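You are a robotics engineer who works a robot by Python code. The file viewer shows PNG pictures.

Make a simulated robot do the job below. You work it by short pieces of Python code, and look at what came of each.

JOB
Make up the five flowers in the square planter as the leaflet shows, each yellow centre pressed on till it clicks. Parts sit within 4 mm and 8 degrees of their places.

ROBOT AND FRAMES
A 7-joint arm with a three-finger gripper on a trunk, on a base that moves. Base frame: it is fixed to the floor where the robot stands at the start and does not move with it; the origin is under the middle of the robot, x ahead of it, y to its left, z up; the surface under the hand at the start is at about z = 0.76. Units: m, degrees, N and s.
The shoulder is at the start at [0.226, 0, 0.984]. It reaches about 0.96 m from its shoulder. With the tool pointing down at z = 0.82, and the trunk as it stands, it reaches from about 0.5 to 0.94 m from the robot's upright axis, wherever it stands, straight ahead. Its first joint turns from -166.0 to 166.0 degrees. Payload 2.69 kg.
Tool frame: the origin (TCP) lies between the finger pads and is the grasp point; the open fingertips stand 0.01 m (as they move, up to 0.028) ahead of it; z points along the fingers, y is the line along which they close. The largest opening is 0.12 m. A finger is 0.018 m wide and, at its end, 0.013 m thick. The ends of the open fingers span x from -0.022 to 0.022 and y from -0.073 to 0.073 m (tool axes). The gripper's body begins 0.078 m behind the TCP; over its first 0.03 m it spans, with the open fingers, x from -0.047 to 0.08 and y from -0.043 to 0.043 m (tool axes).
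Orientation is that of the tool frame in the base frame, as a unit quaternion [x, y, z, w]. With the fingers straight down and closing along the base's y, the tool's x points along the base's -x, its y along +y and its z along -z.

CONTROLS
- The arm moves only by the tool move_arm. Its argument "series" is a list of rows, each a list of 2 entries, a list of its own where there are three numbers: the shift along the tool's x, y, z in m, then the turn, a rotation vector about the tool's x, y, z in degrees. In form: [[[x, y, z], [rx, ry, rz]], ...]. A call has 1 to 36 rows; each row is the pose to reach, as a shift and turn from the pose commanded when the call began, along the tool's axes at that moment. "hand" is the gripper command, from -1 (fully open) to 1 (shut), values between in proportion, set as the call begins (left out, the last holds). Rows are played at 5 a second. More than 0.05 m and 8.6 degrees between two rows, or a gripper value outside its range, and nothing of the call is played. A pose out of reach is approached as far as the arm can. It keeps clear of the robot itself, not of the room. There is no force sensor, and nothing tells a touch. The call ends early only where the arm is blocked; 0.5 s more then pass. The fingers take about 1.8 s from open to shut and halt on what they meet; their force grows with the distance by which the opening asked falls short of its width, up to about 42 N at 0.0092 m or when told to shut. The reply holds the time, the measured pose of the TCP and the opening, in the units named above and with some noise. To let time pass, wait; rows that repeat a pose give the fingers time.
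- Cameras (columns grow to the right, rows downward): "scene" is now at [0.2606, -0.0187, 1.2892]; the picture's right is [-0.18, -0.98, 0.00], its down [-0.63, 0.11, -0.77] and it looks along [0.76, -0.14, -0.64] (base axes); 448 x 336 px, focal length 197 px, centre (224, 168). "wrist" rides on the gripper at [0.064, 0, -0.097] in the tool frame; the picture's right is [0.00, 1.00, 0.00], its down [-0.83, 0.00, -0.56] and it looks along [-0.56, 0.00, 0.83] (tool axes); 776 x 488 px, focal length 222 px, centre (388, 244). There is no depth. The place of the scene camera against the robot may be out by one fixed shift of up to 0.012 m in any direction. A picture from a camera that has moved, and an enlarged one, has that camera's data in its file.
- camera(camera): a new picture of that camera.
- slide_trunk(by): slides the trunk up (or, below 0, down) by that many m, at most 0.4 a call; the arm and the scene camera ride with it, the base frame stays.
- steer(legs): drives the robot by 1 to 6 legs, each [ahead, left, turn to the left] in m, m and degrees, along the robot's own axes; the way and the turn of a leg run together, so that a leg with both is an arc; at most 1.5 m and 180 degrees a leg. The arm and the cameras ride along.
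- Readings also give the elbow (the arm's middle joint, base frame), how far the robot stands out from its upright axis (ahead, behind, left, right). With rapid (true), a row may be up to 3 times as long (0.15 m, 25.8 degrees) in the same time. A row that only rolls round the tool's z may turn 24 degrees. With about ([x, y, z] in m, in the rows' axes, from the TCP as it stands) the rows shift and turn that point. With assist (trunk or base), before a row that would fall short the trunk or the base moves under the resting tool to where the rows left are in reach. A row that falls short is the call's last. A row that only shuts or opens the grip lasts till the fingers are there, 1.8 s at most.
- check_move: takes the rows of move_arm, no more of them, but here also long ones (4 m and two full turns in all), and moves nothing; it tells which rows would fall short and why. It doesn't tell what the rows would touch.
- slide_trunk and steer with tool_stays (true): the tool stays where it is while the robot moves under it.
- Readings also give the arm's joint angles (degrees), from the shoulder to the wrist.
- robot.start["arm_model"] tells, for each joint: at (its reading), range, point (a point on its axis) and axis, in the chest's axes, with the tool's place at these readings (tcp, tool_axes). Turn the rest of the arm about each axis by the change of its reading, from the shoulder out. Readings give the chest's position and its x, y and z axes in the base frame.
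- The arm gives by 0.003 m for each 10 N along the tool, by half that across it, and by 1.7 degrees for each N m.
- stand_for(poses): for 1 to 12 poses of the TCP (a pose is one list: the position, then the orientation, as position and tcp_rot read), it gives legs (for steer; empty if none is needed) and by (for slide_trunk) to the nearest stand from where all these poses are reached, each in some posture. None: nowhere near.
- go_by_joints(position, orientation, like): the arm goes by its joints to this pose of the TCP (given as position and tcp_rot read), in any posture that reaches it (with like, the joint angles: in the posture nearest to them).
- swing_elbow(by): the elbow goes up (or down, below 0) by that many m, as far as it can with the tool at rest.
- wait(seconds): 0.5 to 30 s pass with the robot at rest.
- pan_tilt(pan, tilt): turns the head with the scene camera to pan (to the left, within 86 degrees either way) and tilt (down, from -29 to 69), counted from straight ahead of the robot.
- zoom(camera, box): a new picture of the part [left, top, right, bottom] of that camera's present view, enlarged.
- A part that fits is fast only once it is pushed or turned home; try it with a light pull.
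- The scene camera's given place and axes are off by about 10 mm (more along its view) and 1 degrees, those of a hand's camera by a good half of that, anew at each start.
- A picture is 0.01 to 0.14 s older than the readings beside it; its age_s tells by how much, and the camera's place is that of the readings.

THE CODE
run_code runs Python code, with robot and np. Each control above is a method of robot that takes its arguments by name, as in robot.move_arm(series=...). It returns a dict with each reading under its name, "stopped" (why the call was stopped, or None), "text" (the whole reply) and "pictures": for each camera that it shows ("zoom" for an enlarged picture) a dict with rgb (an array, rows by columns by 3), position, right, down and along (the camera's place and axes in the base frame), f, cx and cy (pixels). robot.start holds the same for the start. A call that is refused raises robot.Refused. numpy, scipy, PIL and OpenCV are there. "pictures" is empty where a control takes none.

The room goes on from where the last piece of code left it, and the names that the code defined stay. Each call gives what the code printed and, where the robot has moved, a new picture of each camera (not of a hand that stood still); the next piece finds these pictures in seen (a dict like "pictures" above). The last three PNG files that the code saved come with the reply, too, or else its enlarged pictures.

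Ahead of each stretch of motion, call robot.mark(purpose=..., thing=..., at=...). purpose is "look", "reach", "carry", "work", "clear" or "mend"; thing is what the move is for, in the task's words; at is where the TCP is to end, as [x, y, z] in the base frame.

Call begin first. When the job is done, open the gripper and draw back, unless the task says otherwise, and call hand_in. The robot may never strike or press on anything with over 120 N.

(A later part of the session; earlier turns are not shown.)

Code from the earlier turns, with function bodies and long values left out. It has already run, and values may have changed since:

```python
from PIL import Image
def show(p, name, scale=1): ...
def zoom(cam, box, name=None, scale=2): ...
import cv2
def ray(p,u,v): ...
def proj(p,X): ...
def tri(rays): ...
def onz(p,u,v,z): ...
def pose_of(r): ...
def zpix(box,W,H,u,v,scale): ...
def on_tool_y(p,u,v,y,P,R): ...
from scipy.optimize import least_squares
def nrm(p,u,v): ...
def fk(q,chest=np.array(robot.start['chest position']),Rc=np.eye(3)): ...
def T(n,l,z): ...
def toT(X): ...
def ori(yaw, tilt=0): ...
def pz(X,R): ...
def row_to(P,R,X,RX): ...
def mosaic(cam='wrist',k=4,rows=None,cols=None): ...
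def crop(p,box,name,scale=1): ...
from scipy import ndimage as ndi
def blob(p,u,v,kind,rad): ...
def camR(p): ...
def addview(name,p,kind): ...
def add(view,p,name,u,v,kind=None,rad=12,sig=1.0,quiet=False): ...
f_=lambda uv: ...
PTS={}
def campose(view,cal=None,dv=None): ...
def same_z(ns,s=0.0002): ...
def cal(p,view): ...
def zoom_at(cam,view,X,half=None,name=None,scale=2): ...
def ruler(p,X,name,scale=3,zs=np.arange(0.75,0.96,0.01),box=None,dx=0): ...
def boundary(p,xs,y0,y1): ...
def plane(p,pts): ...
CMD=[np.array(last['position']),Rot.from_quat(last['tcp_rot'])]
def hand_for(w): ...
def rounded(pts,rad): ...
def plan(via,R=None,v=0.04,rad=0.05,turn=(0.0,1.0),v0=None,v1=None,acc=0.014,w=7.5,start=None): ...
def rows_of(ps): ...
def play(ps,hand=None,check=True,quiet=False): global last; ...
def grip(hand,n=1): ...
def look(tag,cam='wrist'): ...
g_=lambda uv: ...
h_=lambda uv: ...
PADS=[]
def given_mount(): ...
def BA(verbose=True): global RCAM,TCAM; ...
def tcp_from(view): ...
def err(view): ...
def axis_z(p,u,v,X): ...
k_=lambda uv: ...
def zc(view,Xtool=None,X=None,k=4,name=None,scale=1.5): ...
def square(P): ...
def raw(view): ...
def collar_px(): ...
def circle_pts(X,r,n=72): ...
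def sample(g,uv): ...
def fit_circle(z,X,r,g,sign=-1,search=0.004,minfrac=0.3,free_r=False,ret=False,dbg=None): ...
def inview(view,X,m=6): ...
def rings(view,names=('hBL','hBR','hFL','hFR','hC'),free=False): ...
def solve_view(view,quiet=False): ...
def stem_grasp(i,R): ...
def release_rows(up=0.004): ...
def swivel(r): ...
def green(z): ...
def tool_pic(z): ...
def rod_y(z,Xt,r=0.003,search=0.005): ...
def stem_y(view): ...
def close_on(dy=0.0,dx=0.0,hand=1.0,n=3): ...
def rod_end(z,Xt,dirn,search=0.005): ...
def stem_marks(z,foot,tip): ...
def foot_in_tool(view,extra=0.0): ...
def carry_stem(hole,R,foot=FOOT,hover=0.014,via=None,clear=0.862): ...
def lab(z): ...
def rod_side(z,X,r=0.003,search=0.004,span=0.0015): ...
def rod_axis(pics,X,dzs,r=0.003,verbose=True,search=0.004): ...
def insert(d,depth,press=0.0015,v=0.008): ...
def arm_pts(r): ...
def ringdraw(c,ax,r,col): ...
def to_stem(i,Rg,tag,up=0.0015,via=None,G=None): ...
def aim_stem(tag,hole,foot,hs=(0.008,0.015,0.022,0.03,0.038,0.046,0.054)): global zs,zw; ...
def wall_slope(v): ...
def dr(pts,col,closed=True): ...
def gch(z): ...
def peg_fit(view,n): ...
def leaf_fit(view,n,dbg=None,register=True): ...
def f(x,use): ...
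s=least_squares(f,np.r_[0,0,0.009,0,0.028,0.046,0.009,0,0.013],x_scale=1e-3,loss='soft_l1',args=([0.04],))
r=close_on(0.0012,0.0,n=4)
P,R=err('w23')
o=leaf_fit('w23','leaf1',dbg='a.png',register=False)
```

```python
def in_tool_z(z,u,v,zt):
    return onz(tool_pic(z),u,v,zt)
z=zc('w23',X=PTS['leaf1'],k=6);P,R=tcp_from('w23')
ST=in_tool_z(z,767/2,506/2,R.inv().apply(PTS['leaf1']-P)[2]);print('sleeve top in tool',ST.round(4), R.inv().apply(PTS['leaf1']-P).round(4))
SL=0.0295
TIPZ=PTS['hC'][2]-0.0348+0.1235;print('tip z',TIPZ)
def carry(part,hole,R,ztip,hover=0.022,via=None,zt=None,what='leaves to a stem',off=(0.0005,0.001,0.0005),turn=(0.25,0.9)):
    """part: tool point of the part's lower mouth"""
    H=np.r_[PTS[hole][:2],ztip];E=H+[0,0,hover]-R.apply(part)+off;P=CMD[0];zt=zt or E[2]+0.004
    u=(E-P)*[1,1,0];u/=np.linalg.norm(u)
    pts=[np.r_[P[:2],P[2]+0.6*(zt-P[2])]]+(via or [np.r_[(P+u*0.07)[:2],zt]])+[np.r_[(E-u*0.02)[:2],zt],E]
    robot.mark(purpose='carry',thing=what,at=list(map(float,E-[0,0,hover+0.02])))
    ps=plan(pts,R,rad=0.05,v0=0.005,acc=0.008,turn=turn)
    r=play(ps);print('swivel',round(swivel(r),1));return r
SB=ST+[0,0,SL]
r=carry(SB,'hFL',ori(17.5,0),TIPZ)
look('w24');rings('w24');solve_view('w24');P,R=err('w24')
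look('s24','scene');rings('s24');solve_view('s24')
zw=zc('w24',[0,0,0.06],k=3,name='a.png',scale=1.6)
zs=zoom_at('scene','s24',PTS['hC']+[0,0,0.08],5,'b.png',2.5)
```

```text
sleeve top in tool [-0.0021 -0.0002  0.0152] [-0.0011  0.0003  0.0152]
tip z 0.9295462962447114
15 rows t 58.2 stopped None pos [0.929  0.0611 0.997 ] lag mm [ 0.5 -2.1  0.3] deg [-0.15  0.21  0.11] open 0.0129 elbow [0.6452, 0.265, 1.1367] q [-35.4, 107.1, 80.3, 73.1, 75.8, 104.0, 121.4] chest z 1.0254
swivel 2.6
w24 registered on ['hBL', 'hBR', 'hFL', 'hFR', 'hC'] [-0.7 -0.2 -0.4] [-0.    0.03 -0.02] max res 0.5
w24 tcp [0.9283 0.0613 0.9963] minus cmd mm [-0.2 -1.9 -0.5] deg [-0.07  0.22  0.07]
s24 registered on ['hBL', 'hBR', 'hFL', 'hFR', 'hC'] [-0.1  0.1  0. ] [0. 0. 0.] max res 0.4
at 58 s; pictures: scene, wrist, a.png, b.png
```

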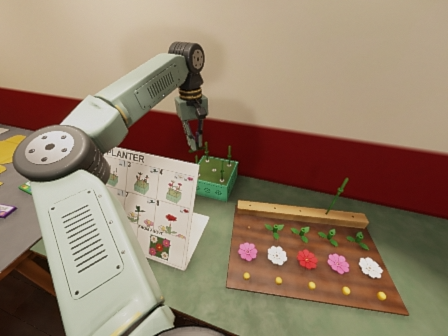

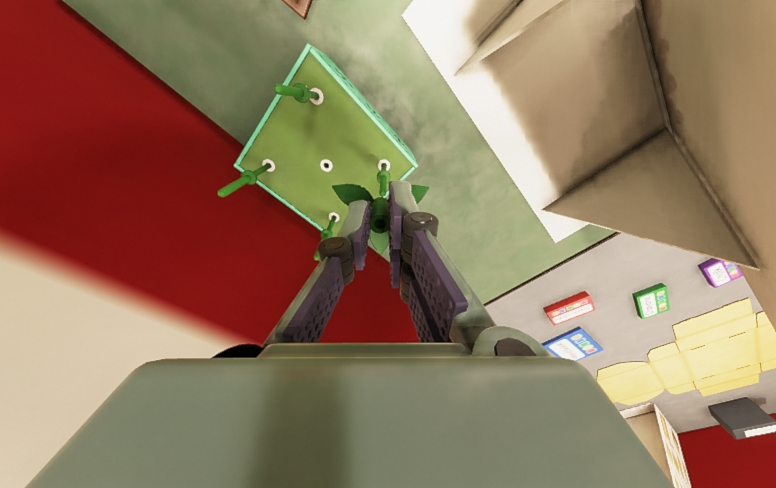

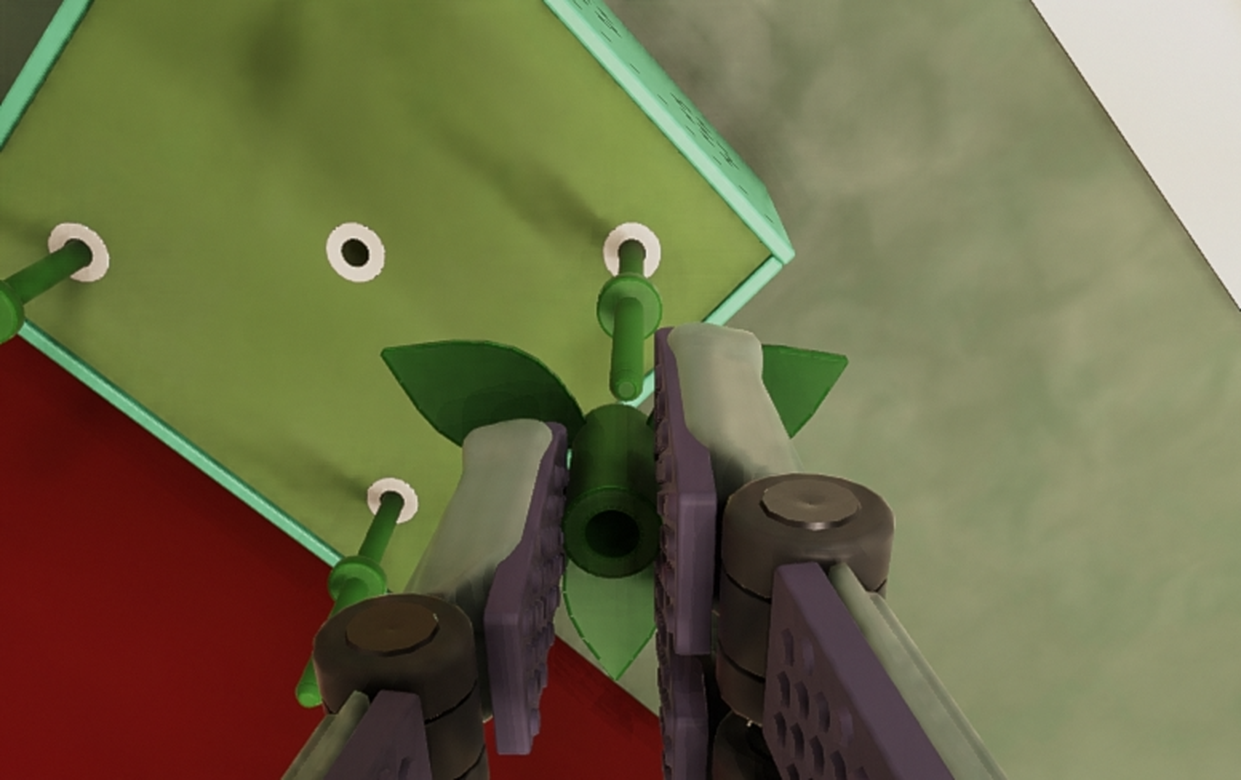

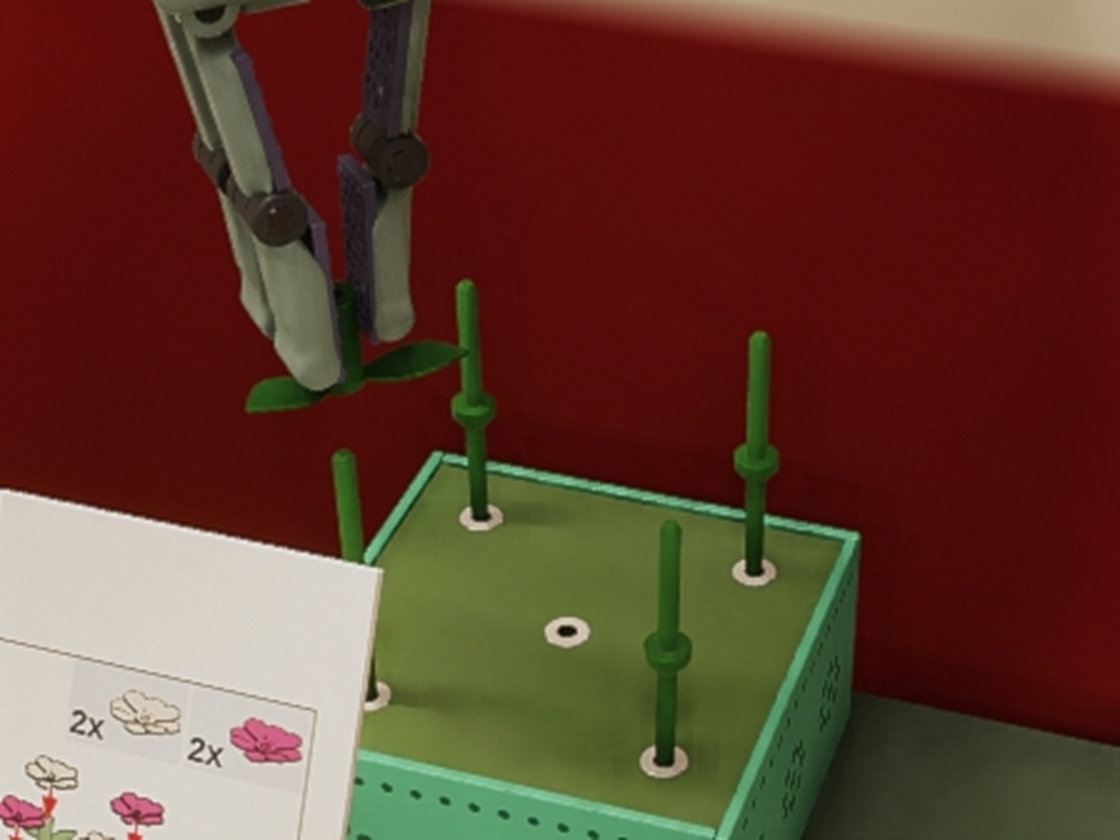

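```python
zs=zoom_at('scene','s24',PTS['hC']+[0,0,0.06],6)
def tip_height(z,X,r=0.0015):
    # top outline of a stem against the red wall or green soil
    g=lab(z);ss=np.arange(-0.006,0.006,0.00005)
    pr=np.array([sample(c,proj(z,np.array(X)+ss[:,None]*np.array([0,0,1.]))) for c in g]);d=np.sqrt((np.gradient(ndi.gaussian_filter1d(pr,3,axis=1),axis=1)**2).sum(0))
    v=X-z['position'];return X[2]+ss[np.argmax(d)]-r*abs(v[2])/np.hypot(*v[:2])
for h,hs_s,hs_w in (('FL',[0.06,0.066,0.072,0.08],[0.06,0.066,0.072,0.08]),('FR',[0.02,0.06,0.066,0.072,0.08],[0.06,0.066,0.072,0.08]),('BR',[0.02,0.03,0.06,0.07,0.08],[0.02,0.06,0.07,0.08])):
    zw=zc('w24',X=PTS['h'+h]+[0,0,0.07],k=6)
    X,sl=rod_axis([zs,zw],PTS['h'+h]+[0,0,0.08],[np.array(hs_s)-0.08,np.array(hs_w)-0.08],verbose=False,search=0.003)
    X[2]=TIPZ;X[2]=tip_height(zs,X);print(h,((X-PTS['h'+h])*1e3).round(1),X.round(4),np.degrees(sl).round(1))
    PTS['t'+h]=X
print('BL',tip_height(zs,np.r_[PTS['hBL'][:2],TIPZ]))
zw=zc('w24',X=PTS['tFL']+[0,0,0.015],k=6,name='a.png',scale=2)
P,R=tcp_from('w24');print('mouth minus tip',((P+R.apply(SB)-PTS['tFL'])*1e3).round(1))
im=cv2.resize(zw['rgb'].astype(np.uint8),None,fx=2,fy=2,interpolation=cv2.INTER_CUBIC)
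for X,rr in ((PTS['tFL'],0.0015),(P+R.apply(SB),0.0067),(P+R.apply(ST),0.0067)):
    for u,v in proj(zw,circle_pts(X,rr,40))*2: cv2.circle(im,(int(u),int(v)),1,(255,0,255),-1)
Image.fromarray(im[:,400:1150]).save('a.png')
```

```text
FL [ 0.5  0.1 89.8] [0.9306 0.0628 0.9306] [0.3 0.1]
FR [-3.4 -1.2 93.1] [ 0.8832 -0.0218  0.9339] [-2.  -0.6]
BR [ 0.1  0.4 89.9] [ 0.9699 -0.0637  0.9308] [-0.1  0.1]
BL 0.9309725437882435
mouth minus tip [-0.4 -1.1 21. ]
at 58 s; pictures: a.png
```

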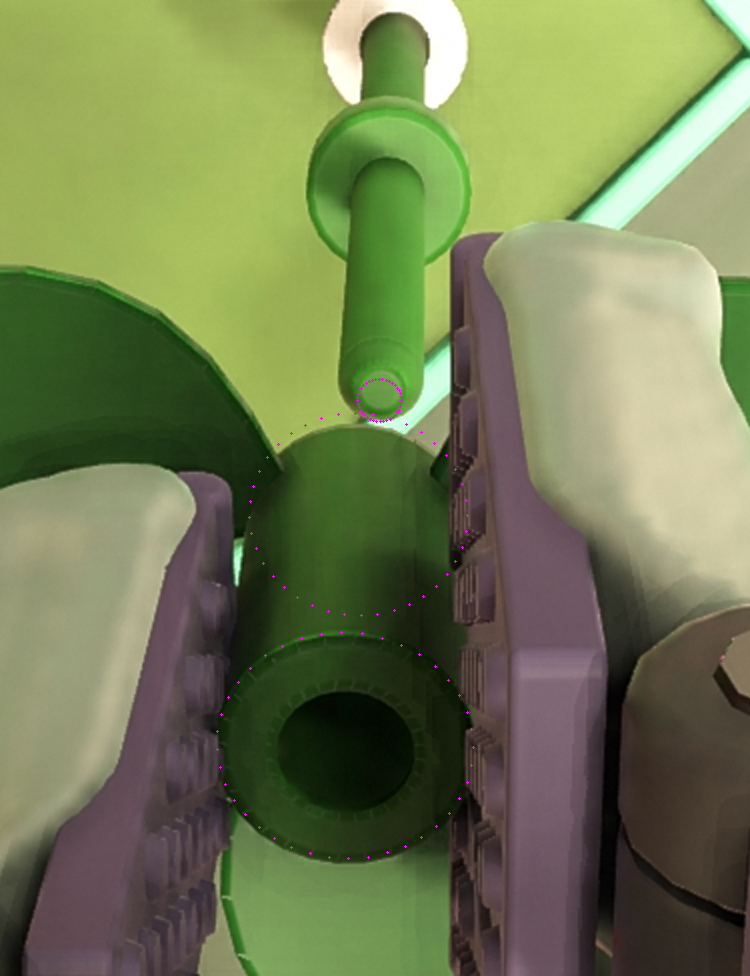

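```python
def arc_fit(z,X,r,mid,half,search=0.003,dbg=None,h=0.00015):
    """level circle of radius r from its outline between headings mid +- half (degrees, in z's own frame)"""
    L=lab(z);X=np.array(X,float);a=np.radians(mid+np.linspace(-half,half,41));e=np.c_[np.cos(a),np.sin(a),0*a]
    h=max(h,np.linalg.norm(X-z['position'])/z['f'])
    def score(C):
        o=proj(z,C[:,None,:]+e*(r+h));i=proj(z,C[:,None,:]+e*(r-h))
        return np.sqrt(np.sqrt(sum((sample(c,o)-sample(c,i))**2 for c in L))).mean(1)
    c=X
    for s_,n in ((search,41),(search/15,15)):
        st=np.linspace(-s_,s_,n);G=np.stack(np.meshgrid(st,st),-1).reshape(-1,2);C=c+np.c_[G,0*G[:,0]];sc=score(C);c=C[np.argmax(sc)]
    if dbg is not None:
        for u,v in proj(z,c+e*r)*2: cv2.circle(dbg,(int(u),int(v)),1,(255,0,255),-1)
    return c,sc.max()
def canvas(z): return cv2.resize(z['rgb'].astype(np.uint8),None,fx=2,fy=2,interpolation=cv2.INTER_CUBIC)
TIPZ=0.9307
def stem_from_wrist(view,h,ztip=None,name=None):
    ztip=ztip or TIPZ;H=PTS['h'+h];X=np.r_[H[:2],ztip]
    z=zc(view,X=X-[0,0,0.015],k=6);im=canvas(z);v=X-z['position'];hd_=np.degrees(np.arctan2(v[1],v[0]))
    t,s1_=arc_fit(z,X-[0,0,0.0028],0.00295,hd_,85,dbg=im)
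    c,s2_=arc_fit(z,X-[0,0,0.045],0.0068,hd_,95,dbg=im)
    print(h,'tip',((t-H)[:2]*1e3).round(1),round(s1_,2),'collar',((c-H)[:2]*1e3).round(1),round(s2_,2))
    if name: Image.fromarray(im).resize((931,586)).save(name)
    return np.r_[t[:2],ztip],c
t,c=stem_from_wrist('w24','FL');stem_from_wrist('w24','FR',name='a.png');stem_from_wrist('w24','BR')
print('FR height',tip_height(zs,np.r_[PTS['hFR'][:2],TIPZ]))
zt=tool_pic(zw);print('sleeve foot',[arc_fit(zt,ST+[0,0,L_],0.0067,0,40,search=0.0015)[0].round(4) for L_ in (0.027,0.028,0.029)],ST)
```

```text
FL tip [0.1 0. ] 0.67 collar [0.1 0. ] 0.42
FR tip [ 1.8 -0.8] 0.3 collar [-2.2 -1. ] 0.42
BR tip [ 0.8 -0.4] 0.56 collar [ 0.7 -0.2] 0.44
FR height 0.9336686071341703
sleeve foot [array([-0.0018, -0.0003,  0.0422]), array([-0.0022, -0.0003,  0.0432]), array([-0.0027, -0.0003,  0.0442])] [-0.00212811 -0.00018586  0.01516603]
at 58 s; pictures: a.png
```

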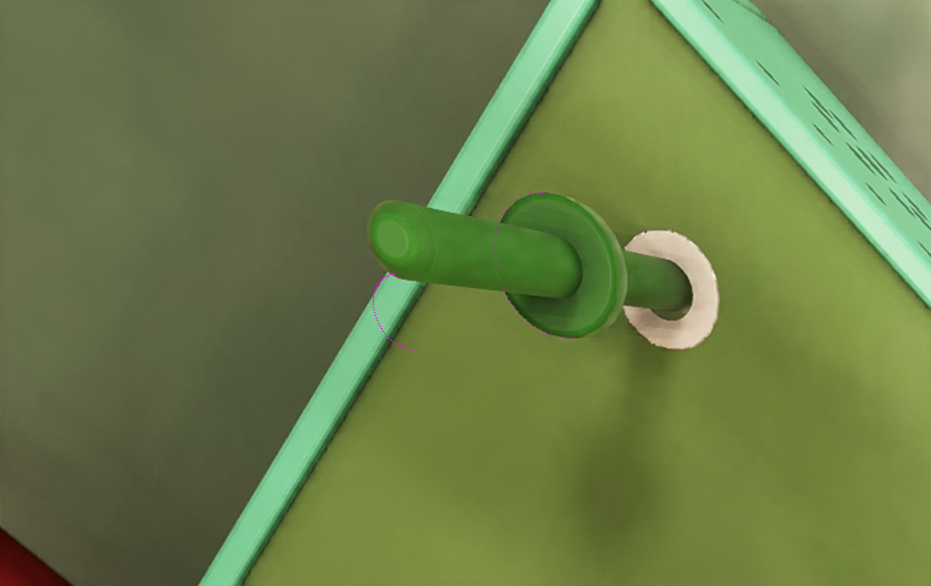

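```python
zs=zoom_at('scene','s24',PTS['hFR']+[0,0,0.05],6);zw=zc('w24',X=np.r_[PTS['hFR'][:2],TIPZ-0.015],k=6)
im=cv2.resize(zs['rgb'].astype(np.uint8),None,fx=4,fy=4,interpolation=cv2.INTER_CUBIC)
for z_ in (0.9307,0.9337):
    X=onz(zw,392/1.2,240/1.2,z_);print(z_,((X-PTS['hFR'])*1e3).round(1));u,v=proj(zs,X)*4;cv2.circle(im,(int(u),int(v)),2,(255,0,255),-1)
    X=onz(zw,556/1.2,265/1.2,z_-0.045);print(' collar',((X-PTS['hFR'])*1e3).round(1))
    for u,v in proj(zs,circle_pts(X,0.0068,24))*4: cv2.circle(im,(int(u),int(v)),1,(255,0,255) if z_<0.932 else (255,255,0),-1)
Image.fromarray(im[300:1050,650:1150]).save('a.png')
```

```text
0.9307 [-3.8 -1.2 89.9]
 collar [-2.3 -1.  44.9]
0.9337 [-4.1 -0.  92.9]
 collar [-2.6 -0.1 47.9]
at 58 s; pictures: a.png
```

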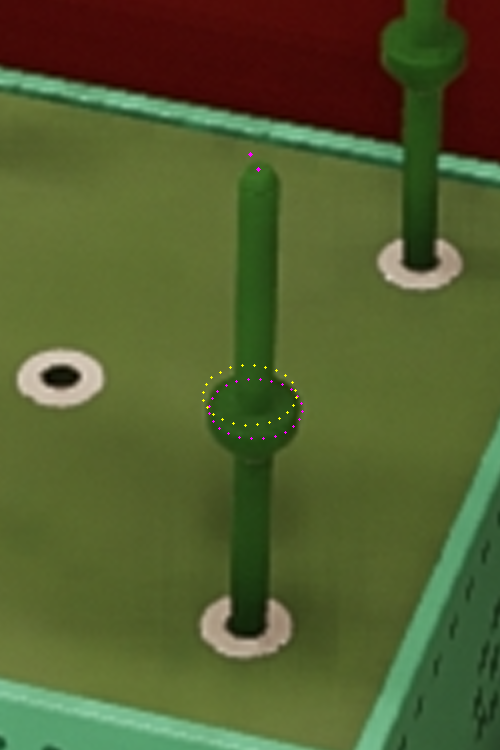

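```python
SL=0.028;SB=ST+[0,0,SL]
P,R=tcp_from('w24');d=P+R.apply(SB)-t;print((d*1e3).round(1))
robot.mark(purpose='work',thing='leaves down the front-left stem',at=list(map(float,CMD[0]-d-[0,0,0.045])))
r=insert(d,0.012,press=0,v=0.007)
look('w25');rings('w25');solve_view('w25');P,R=err('w25');print('mouth minus tip',((P+R.apply(SB)-t)*1e3).round(1))
zw=zc('w25',[0,0,0.05],k=4,name='a.png',scale=1.2)
```

```text
[ 0.1 -1.  22.4]
7 rows t 60.0 stopped None pos [0.9288 0.0627 0.9626] lag mm [ 0.4 -1.5  0.3] deg [-0.26  0.19  0.11] open 0.0129 elbow [0.6456, 0.2735, 1.1175] q [-36.8, 104.4, 81.8, 76.6, 77.4, 101.2, 120.2] chest z 1.0254
w25 registered on ['hBL', 'hBR', 'hFL', 'hFR', 'hC'] [-0.4  0.8 -0.9] [ 0.03  0.02 -0.02] max res 0.8
w25 tcp [0.9277 0.0633 0.9616] minus cmd mm [-0.6 -0.9 -0.7] deg [-0.2   0.24  0.12]
mouth minus tip [ -0.5   0.9 -12.3]
at 60 s; pictures: scene, wrist, a.png
```

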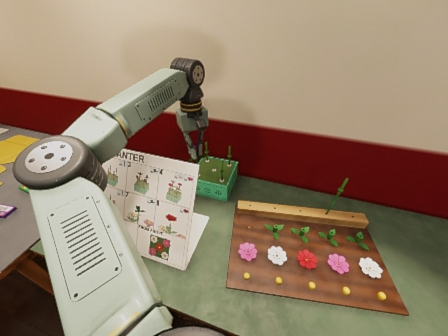

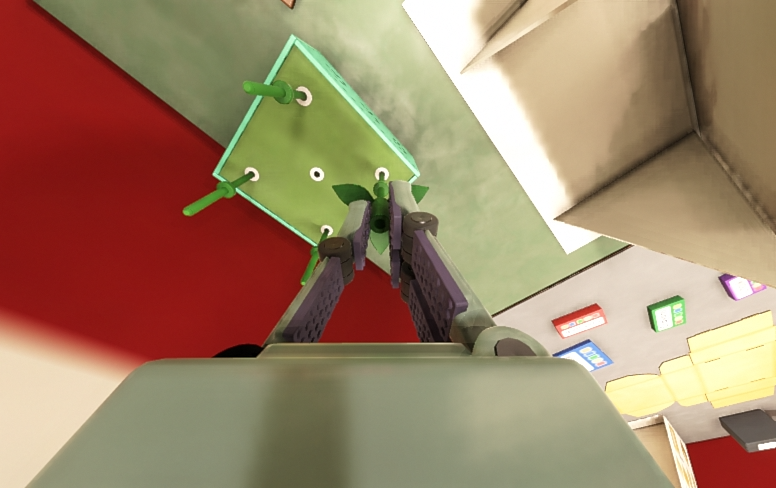

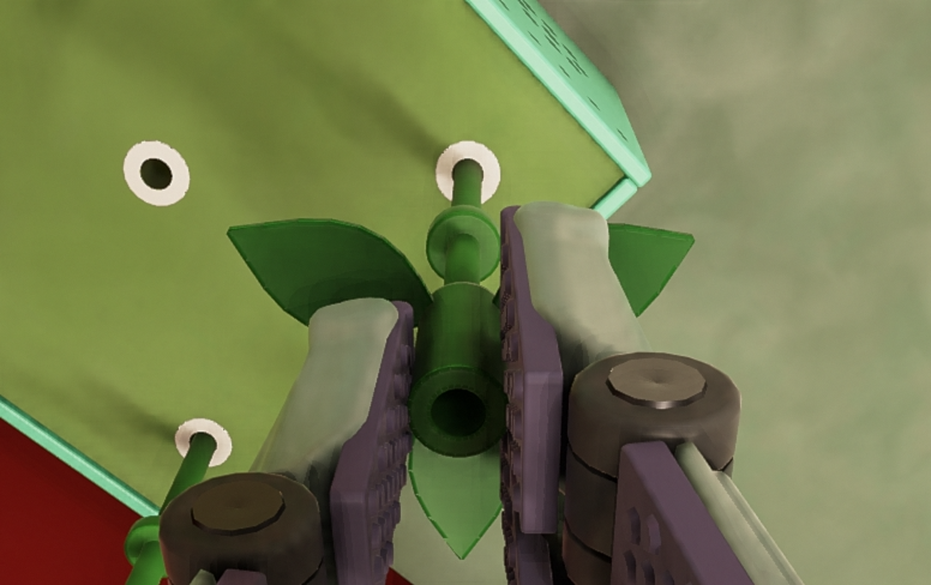

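```python
r=insert(np.array([-0.0004,0.0007,0.010]),0.0227,press=0.001,v=0.009)
look('w26');rings('w26');solve_view('w26');P,R=err('w26');print('mouth minus tip',((P+R.apply(SB)-t)*1e3).round(1))
zw=zc('w26',[0,0,0.03],k=4,name='a.png',scale=1.2)
```

```text
7 rows t 61.7 stopped None pos [0.9285 0.0617 0.9289] lag mm [-0.3 -1.8  0.3] deg [-0.26  0.19  0.11] open 0.0129 elbow [0.6462, 0.2789, 1.1031] q [-37.3, 102.0, 83.6, 78.9, 79.2, 98.5, 119.3] chest z 1.0254
w26 registered on ['hBR', 'hFL', 'hFR', 'hC'] [-1.2  0.2 -1.1] [0.01 0.04 0.  ] max res 0.4
w26 tcp [0.9279 0.0613 0.9287] minus cmd mm [-0.8 -2.2  0. ] deg [-0.1   0.06  0.01]
mouth minus tip [ -0.2  -1.  -45.2]
at 62 s; pictures: scene, wrist, a.png
```

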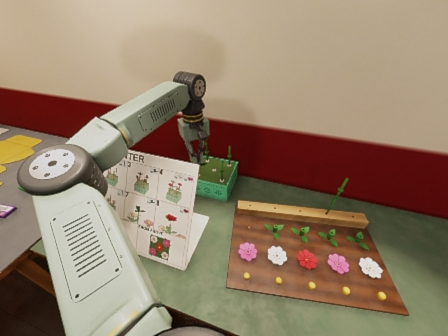

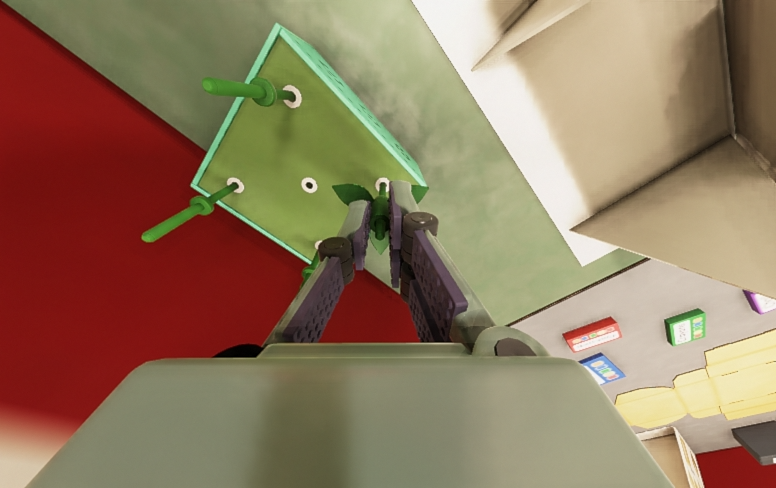

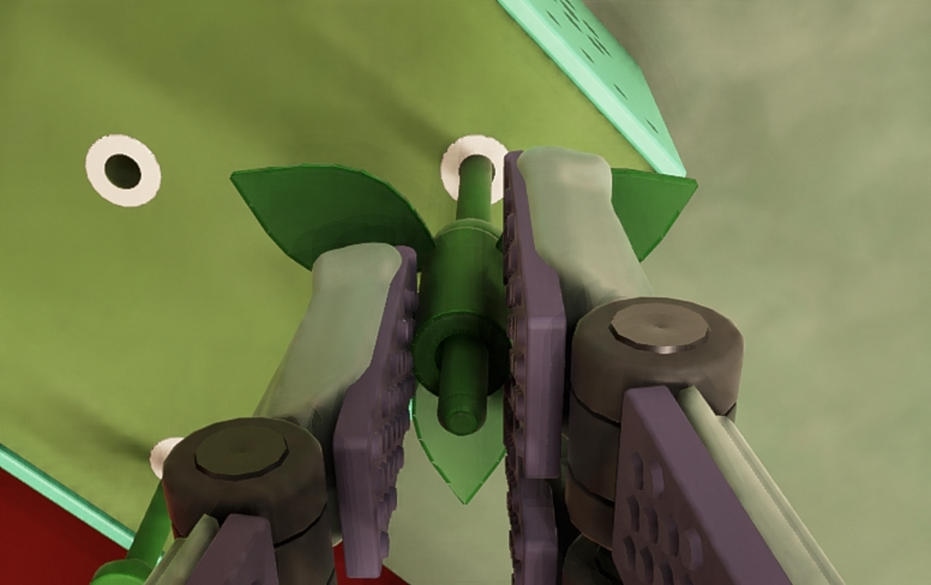

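```python
LAG=np.array([-0.0008,-0.0018,-0.0004])
def let_go(w,up=0.0):
    robot.mark(purpose='clear',thing='let go',at=list(map(float,CMD[0]+[0,0,0.05])))
    return play([(CMD[0]+[0,0,up],CMD[1])]*(1 if up==0 else 3),hand=hand_for(w),check=False,quiet=True)
def to_part(G,Rg,what,ztop=0.99,zin=0.12,hand=None,turn=(0.2,0.85),via=None):
    P=CMD[0];u=(G-P)*[1,1,0];u/=np.linalg.norm(u)
    pts=[np.r_[P[:2],ztop+0.005]]+(via or [np.r_[(P+u*0.12)[:2],ztop]])+[G+[0,0,zin],G]
    robot.mark(purpose='reach',thing=what,at=list(map(float,G)))
    r=play(plan(pts,Rg,rad=0.04,turn=turn,v0=0.008),hand=hand);print('swivel',round(swivel(r),1));return r
GRIP=np.array([-0.0019,0.0001,0.0155])
def at_leaf(i,tag):
    look(tag)
    for j in range(1,6):
        if j in LEFT and inview(tag,PTS[f'leaf{j}'],25) and abs(j-i)<=1: leaf_fit(tag,f'leaf{j}')
    for j in (i,i+1,i-1):
        if 1<=j<=5 and inview(tag,PTS[f'peg{j}'],25): peg_fit(tag,f'peg{j}')
    solve_view(tag);P,R=err(tag);S=R.inv().apply(PTS[f'leaf{i}']-P);print('sleeve top in tool',S.round(4))
    zc(tag,[0,0,0.025],k=3,name='a.png',scale=1);return S
LEFT={2,3,4,5}
let_go(0.03)
Rg=ori(62,0);G=PTS['leaf2']-Rg.apply(GRIP)-LAG
r=to_part(G,Rg,'second leaves')
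S=at_leaf(2,'w27')
```

```text
16 rows t 66.3 stopped None pos [ 0.6943 -0.1618  0.8112] lag mm [-0.4 -0.2 -1. ] deg [ 0.18 -0.29 -0.15] open 0.0297 elbow [0.685, 0.1962, 1.1088] q [-22.1, 103.5, 95.2, 117.5, 80.4, 79.4, 24.1] chest z 1.026
swivel 14.3
leaf2 [ 0.7 -0.4  0. ] 3.93 0.63
leaf3 [ 0.7 -0.3  0. ] 3.58 0.98
peg2 [ 1.1 -0.4  0. ] 1.66 1.0
peg1 [ 0.9 -0.8  0. ] 1.72 0.74
w27 registered on ['leaf2', 'leaf3', 'peg2', 'peg1'] [-0.8  0.3  0.3] [0.01 0.02 0.02] max res 0.6
w27 tcp [ 0.694  -0.1629  0.8122] minus cmd mm [-0.8 -1.3 -0.1] deg [ 0.14 -0.13 -0.07]
sleeve top in tool [-0.0014 -0.0001  0.0158]
at 66 s; pictures: scene, wrist, a.png
```

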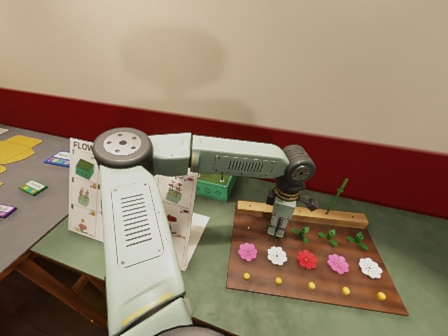

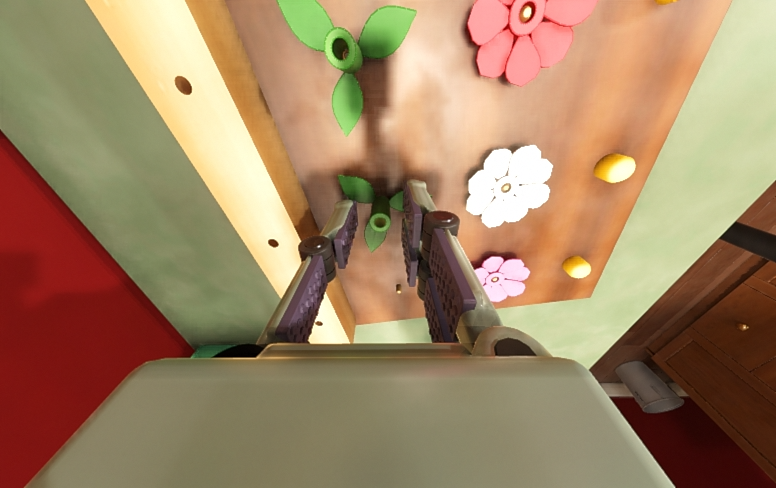

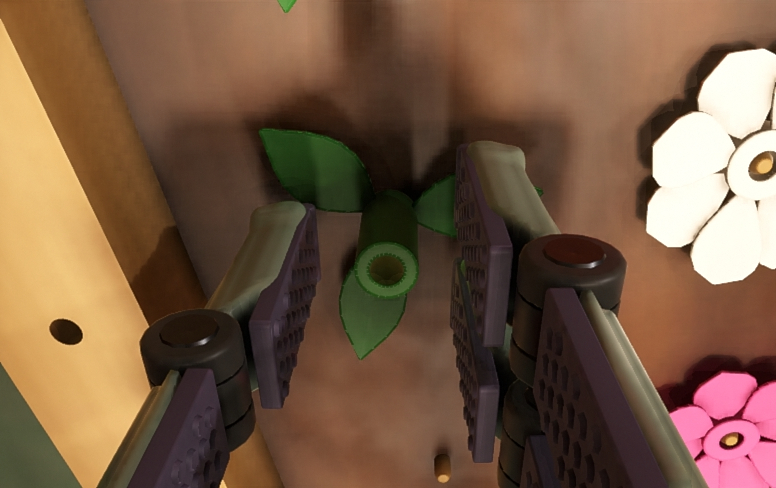

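```python
def take_leaf(i,S,tag):
    d=S-GRIP
    r=close_on(d[1],d[0],n=4) if np.abs(d[:2]).max()>0.0006 else grip(1.0)
    assert 0.011<r['opening']<0.0145,r['opening']
    LEFT.discard(i)
    return np.array([-0.0021,-0.0002,S[2]])
def sleeve_in_hand(tag,ST0):
    z=tool_pic(zc(tag,ST0+[0,0,0.012],k=6));im=canvas(z)
    a,s1_=arc_fit(z,ST0,0.0067,180,45,search=0.0015,dbg=im)
    o,s3_=arc_fit(z,ST0,0.0036,0,180,search=0.0015,dbg=im)
    b,s2_=arc_fit(z,ST0+[0,0,SL],0.0067,0,35,search=0.002,dbg=im)
    print('in hand: top',a.round(4),o.round(4),'foot',b.round(4),np.round([s1_,s3_,s2_],2))
    Image.fromarray(im[:,400:1150]).resize((525,683)).save('c.png');return o,b
def hover_look(tag,h,k=3):
    global zs
    look(tag);rings(tag);solve_view(tag);P,R=err(tag)
    st='s'+tag[1:];look(st,'scene');rings(st);solve_view(st)
    zs=zoom_at('scene',st,PTS['h'+h]+[0,0,0.10],6,'b.png',2)
    zc(tag,[0,0,0.06],k=k,name='a.png',scale=1.2);return P,R
ST=take_leaf(2,S,'w27');SB=ST+[0,0,SL]
r=carry(SB,'hBL',ori(61.5,0),TIPZ,hover=0.02,off=-LAG)
P,R=hover_look('w28','BL');o,b=sleeve_in_hand('w28',ST);t,c=stem_from_wrist('w28','BL')
print('mouth minus hole',((P+R.apply(o+[0,0,SL])-PTS['hBL'])*1e3).round(1))
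```

```text
1 rows t 67.5 stopped None pos [ 0.6943 -0.1618  0.8111] lag mm [-0.4 -0.2 -1.1] deg [ 0.18 -0.29 -0.15] open 0.0129 elbow [0.685, 0.1962, 1.1088] q [-22.1, 103.5, 95.2, 117.5, 80.4, 79.4, 24.0] chest z 1.026
18 rows t 71.6 stopped None pos [1.0127 0.0188 0.9941] lag mm [-0.1 -0.5 -0.8] deg [ 0.    0.   -0.01] open 0.0129 elbow [0.6886, 0.1435, 1.1343] q [-14.0, 107.2, 87.9, 39.2, 80.4, 104.5, 91.8] chest z 1.0259
swivel 4.3
w28 registered on ['hBL', 'hBR', 'hFL', 'hFR', 'hC'] [-1.1 -0.5  0.1] [-0.01  0.03 -0.02] max res 0.5
w28 tcp [1.0118 0.0173 0.9937] minus cmd mm [-1.1 -2.  -1.2] deg [-0.05  0.06 -0.09]
s28 registered on ['hBL', 'hBR', 'hFL', 'hFR', 'hC'] [ 0.  0. -0.] [ 0.  0. -0.] max res 0.2
in hand: top [-0.0022 -0.0001  0.0158] [-0.0021 -0.0001  0.0158] foot [-0.0021 -0.0001  0.0438] [0.6  0.42 0.43]
BL tip [ 1.2 -1.8] 0.36 collar [-0.   0.7] 0.44
mouth minus hole [ -0.4  -0.2 109.1]
at 72 s; pictures: scene, wrist, b.png, a.png, c.png
```

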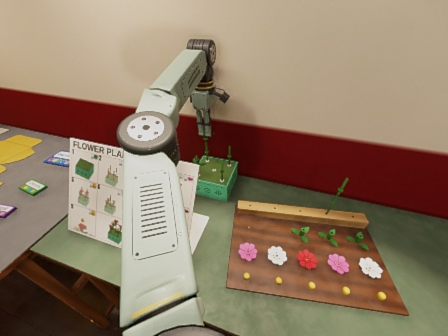

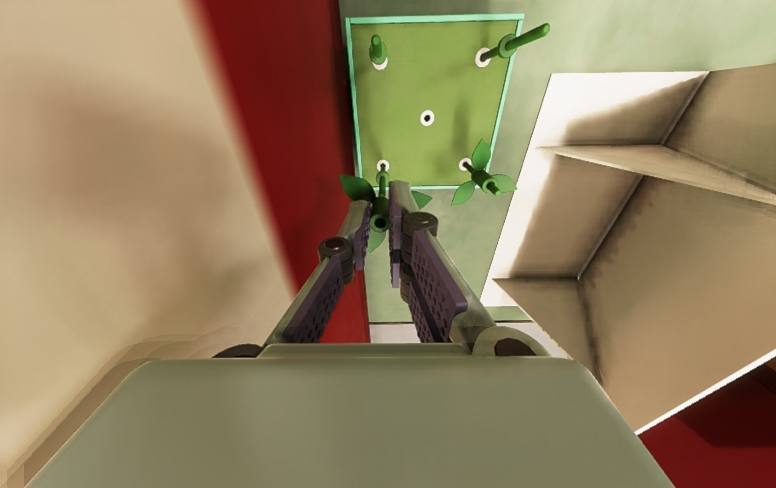

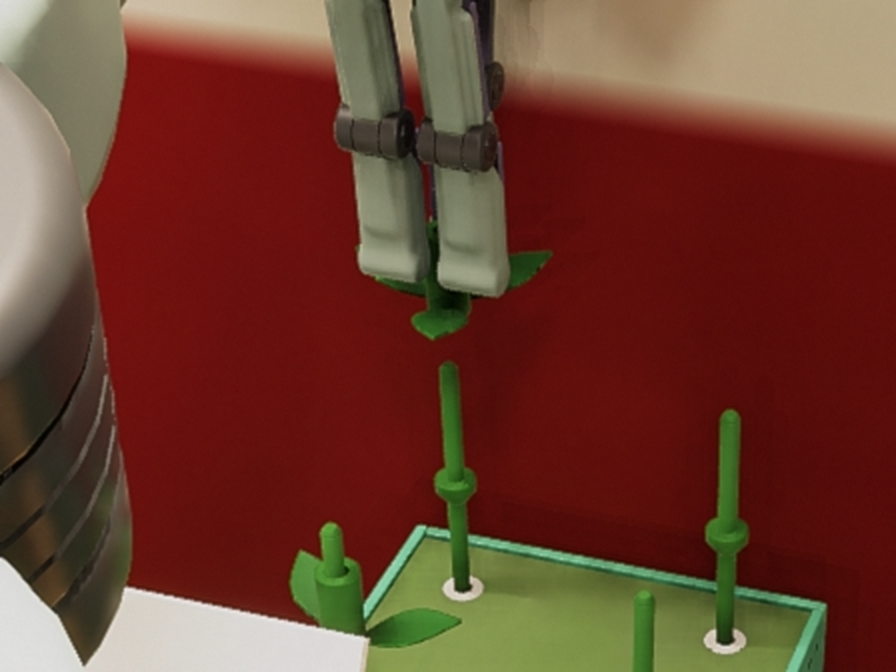

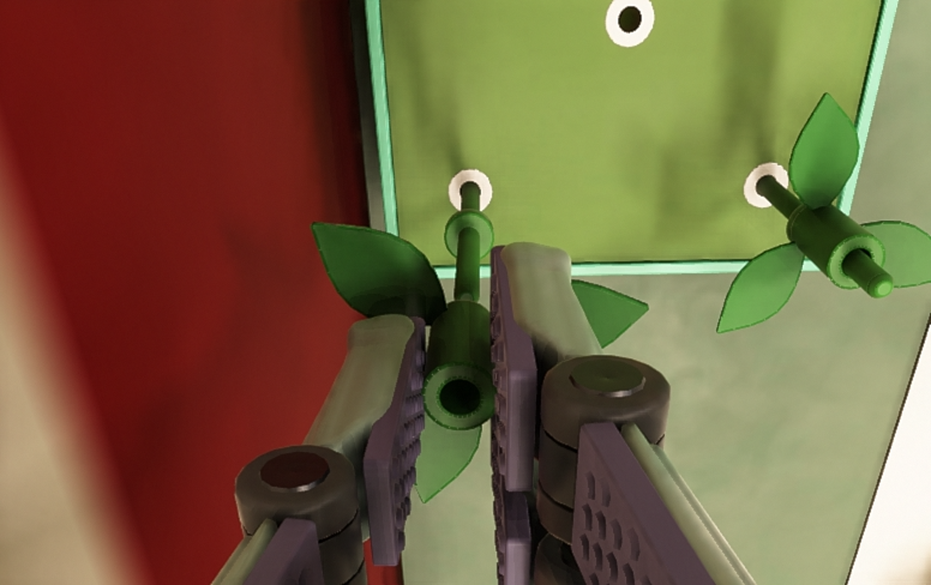

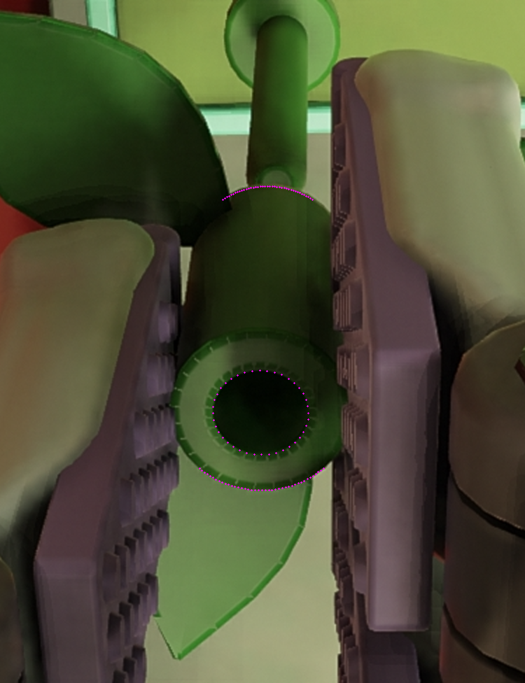

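```python
def stem_axis(tag,h,ztip=None,hs=(-0.026,-0.02,-0.014,-0.008),hw=None,verbose=False):
    ztip=ztip or TIPZ;X=np.r_[PTS['h'+h][:2],ztip];st='s'+tag[1:]
    a=zoom_at('scene',st,X-[0,0,0.03],6);b=zc(tag,X=X-[0,0,0.03],k=6)
    A=[];B=[]
    for z,hh in ((a,hs),(b,hw or hs)):
        out=[]
        for dz in hh:
            Q,n,w,sc=rod_side(z,X+[0,0,dz],0.003,0.005);fr=(ztip+dz-0.815)/(ztip-0.815)
            out.append((round(1e3*float(n@(Q-X)),2),round(float(w)*1e3,1)))
            if abs(w-0.006)<0.0008: A.append(n[:2]*fr);B.append(n@(Q-X))
        print('  ',out)
    A=np.array(A);B=np.array(B);s=least_squares(lambda x:(A@x-B)/0.0001,np.zeros(2),loss='cauchy',x_scale=1e-3)
    print(h,'tip off the hole mm',(s.x*1e3).round(1));return X+np.r_[s.x,0]
t=stem_axis('w28','BL')
P,R=tcp_from('w28');SB=o+[0,0,SL];d=P+R.apply(SB)-t;print('mouth minus tip',(d*1e3).round(1))
def thread(d,back,depth,press=0.0008,v=0.009,engage=0.008):
    """d: mouth minus tip; back: tip's lean, taken out on the way down"""
    P=CMD[0];c=-np.r_[d[:2],0];e=c-np.r_[back[:2],0]
    pts=[P+c+[0,0,-min(0.006,d[2]*0.4)],P+c+[0,0,-d[2]-engage],P+e+[0,0,-d[2]-depth-press]]
    return play(plan(pts,v=v,v0=0.004,v1=0.003,rad=0.003,acc=0.002))
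assert np.abs(d[:2]).max()<0.003
robot.mark(purpose='work',thing='leaves down the back-left stem',at=list(map(float,CMD[0]-d-[0,0,0.045])))
r=thread(d,t-PTS['hBL'],0.045)
def after(tag,part,ref,k=4,Xt=(0,0,0.03)):
    look(tag);rings(tag);solve_view(tag);P,R=err(tag);d=P+R.apply(part)-ref;print('mouth minus place',(d*1e3).round(1))
    zc(tag,list(Xt),k=k,name='a.png',scale=1);return d
d=after('w29',SB,np.r_[PTS['hBL'][:2],TIPZ-0.045])
```

```text
[(0.43, 6.3), (0.55, 6.3), (0.43, 6.3), (0.55, 6.3)]
   [(0.43, 5.9), (0.47, 5.9), (0.51, 5.9), (0.51, 5.9)]
BL tip off the hole mm [-0.3  0.6]
mouth minus tip [-0.1 -0.8 19.2]
10 rows t 73.8 stopped None pos [1.0131 0.0184 0.9287] lag mm [-0.2 -1.  -1.3] deg [ 0.    0.   -0.01] open 0.0129 elbow [0.6903, 0.1716, 1.1048] q [-18.1, 102.3, 88.9, 48.0, 81.5, 99.0, 87.7] chest z 1.0259
w29 registered on ['hBL', 'hBR', 'hFL', 'hFR', 'hC'] [-0.9 -0.5 -1. ] [-0.01  0.01  0.01] max res 0.6
w29 tcp [1.0121 0.0168 0.9298] minus cmd mm [-1.2 -2.7 -0.2] deg [-0.08 -0.03 -0.07]
mouth minus place [-0.1 -0.7  0.2]
at 74 s; pictures: scene, wrist, a.png
```

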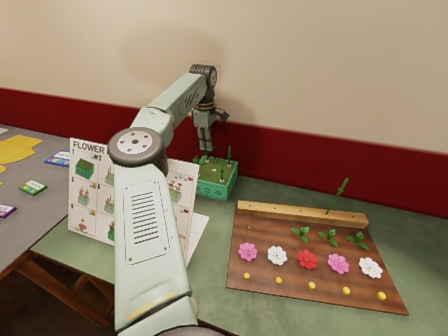

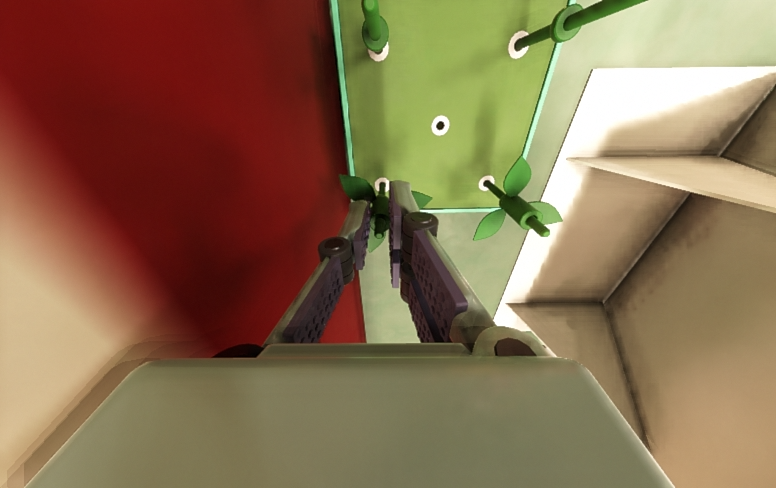

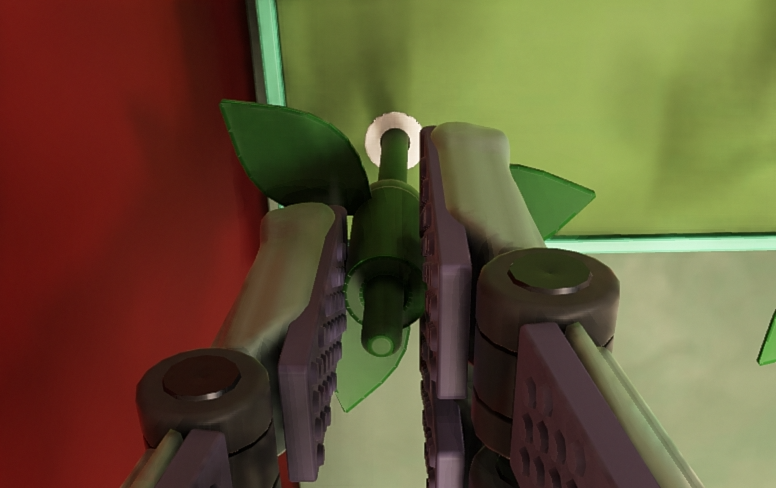

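```python
let_go(0.03)
Rg=ori(24,0);G=PTS['leaf5']-Rg.apply(GRIP)-np.array([-0.001,-0.0008,-0.0002])
r=to_part(G,Rg,'third leaves',via=[[0.84,-0.09,0.995],[0.635,-0.27,0.985]],zin=0.11,turn=(0.25,0.85))
S=at_leaf(5,'w30')
```

```text
23 rows t 79.8 stopped None pos [ 0.6156 -0.4025  0.812 ] lag mm [-1.2 -0.7 -0. ] deg [0.22 0.05 0.13] open 0.03 elbow [0.6741, -0.0477, 1.0775] q [17.8, 98.6, 95.9, 87.8, 81.2, 84.7, 51.1] chest z 1.0259
swivel 10.5
leaf5 [1.2 0.8 0. ] 3.56 0.57
peg5 [0.8 1.1 0. ] 1.7 1.0
peg4 [0.9 1.1 0. ] 1.69 0.64
w30 registered on ['leaf5', 'peg5', 'peg4'] [-0.8 -0.7 -0.4] [-0.01  0.01  0.01] max res 0.8
w30 tcp [ 0.6151 -0.4038  0.8117] minus cmd mm [-1.7 -2.  -0.4] deg [0.18 0.   0.01]
sleeve top in tool [-0.003   0.0009  0.0153]
at 80 s; pictures: scene, wrist, a.png
```

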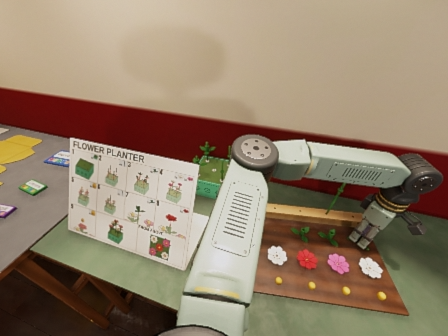

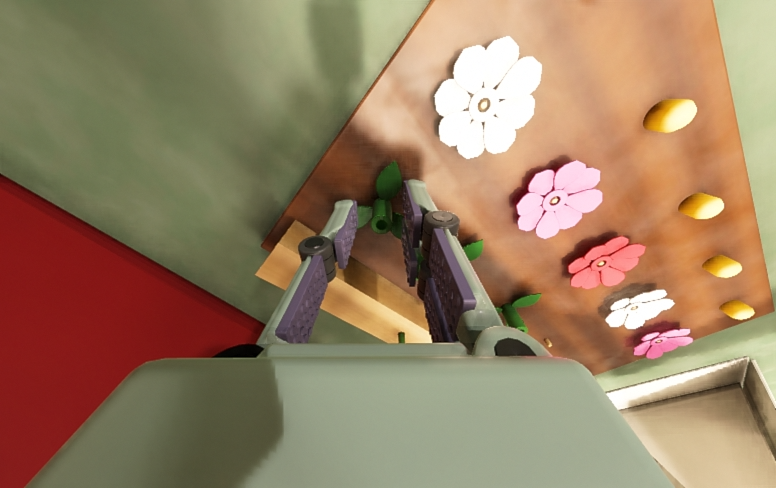

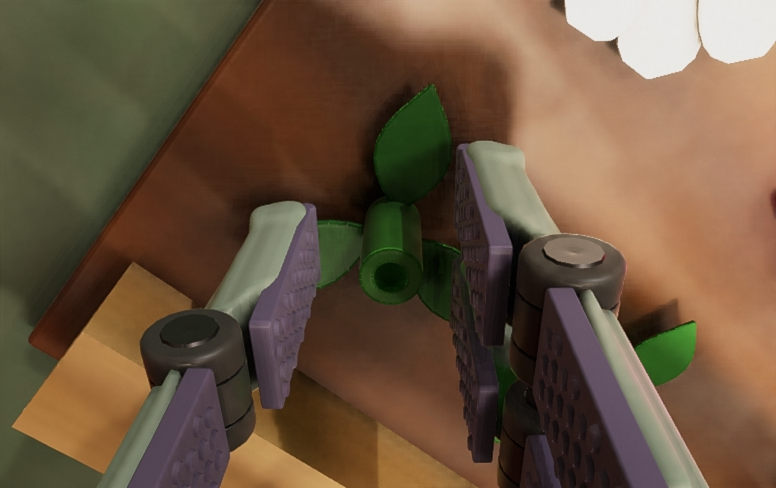

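```python
ST=take_leaf(5,S,'w30');SB=ST+[0,0,SL]
r=carry(SB,'hBR',ori(62,0),TIPZ,hover=0.02,off=np.array([0.001,0.002,0.0008]),via=[[0.62,-0.34,0.985],[0.64,-0.245,0.998]],turn=(0.25,0.85))
P,R=hover_look('w31','BR');o,b=sleeve_in_hand('w31',ST)
SB=o+[0,0,SL];print('mouth minus hole',((P+R.apply(SB)-PTS['hBR'])*1e3).round(1))
t=stem_axis('w31','BR')
```

```text
4 rows t 80.7 stopped None pos [ 0.617  -0.4026  0.8111] lag mm [-0.5 -2.  -0.9] deg [0.22 0.05 0.13] open 0.0132 elbow [0.6757, -0.0477, 1.0751] q [17.6, 98.6, 95.8, 88.0, 81.2, 84.7, 51.1] chest z 1.0259
22 rows t 85.7 stopped None pos [ 0.9692 -0.0652  0.994 ] lag mm [-0.4 -1.4 -0.8] deg [0.  0.  0.1] open 0.0132 elbow [0.6887, 0.1385, 1.1406] q [-13.5, 107.9, 86.5, 53.0, 77.4, 103.5, 76.3] chest z 1.0259
swivel 5.7
w31 registered on ['hBL', 'hBR', 'hFL', 'hFR', 'hC'] [-2.3 -0.1 -0. ] [-0.    0.04  0.01] max res 0.5
w31 tcp [ 0.9685 -0.0663  0.9934] minus cmd mm [-1.1 -2.5 -1.4] deg [0.06 0.2  0.15]
s31 registered on ['hBL', 'hBR', 'hFL', 'hFR', 'hC'] [-0.   0.1  0. ] [ 0. -0.  0.] max res 0.3
in hand: top [-0.0026 -0.0002  0.0153] [-0.0026 -0.0002  0.0153] foot [-0.0028 -0.0009  0.0433] [0.67 0.45 0.34]
mouth minus hole [ -0.   -0.  109.3]
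   [(0.34, 6.3), (0.26, 6.6), (0.32, 6.6), (0.24, 6.3)]
   [(-3.68, 5.7), (-2.88, 6.2), (-2.37, 6.1), (-1.47, 5.9)]
BR tip off the hole mm [ 3.8 -0.5]
at 86 s; pictures: scene, wrist, b.png, a.png, c.png
```

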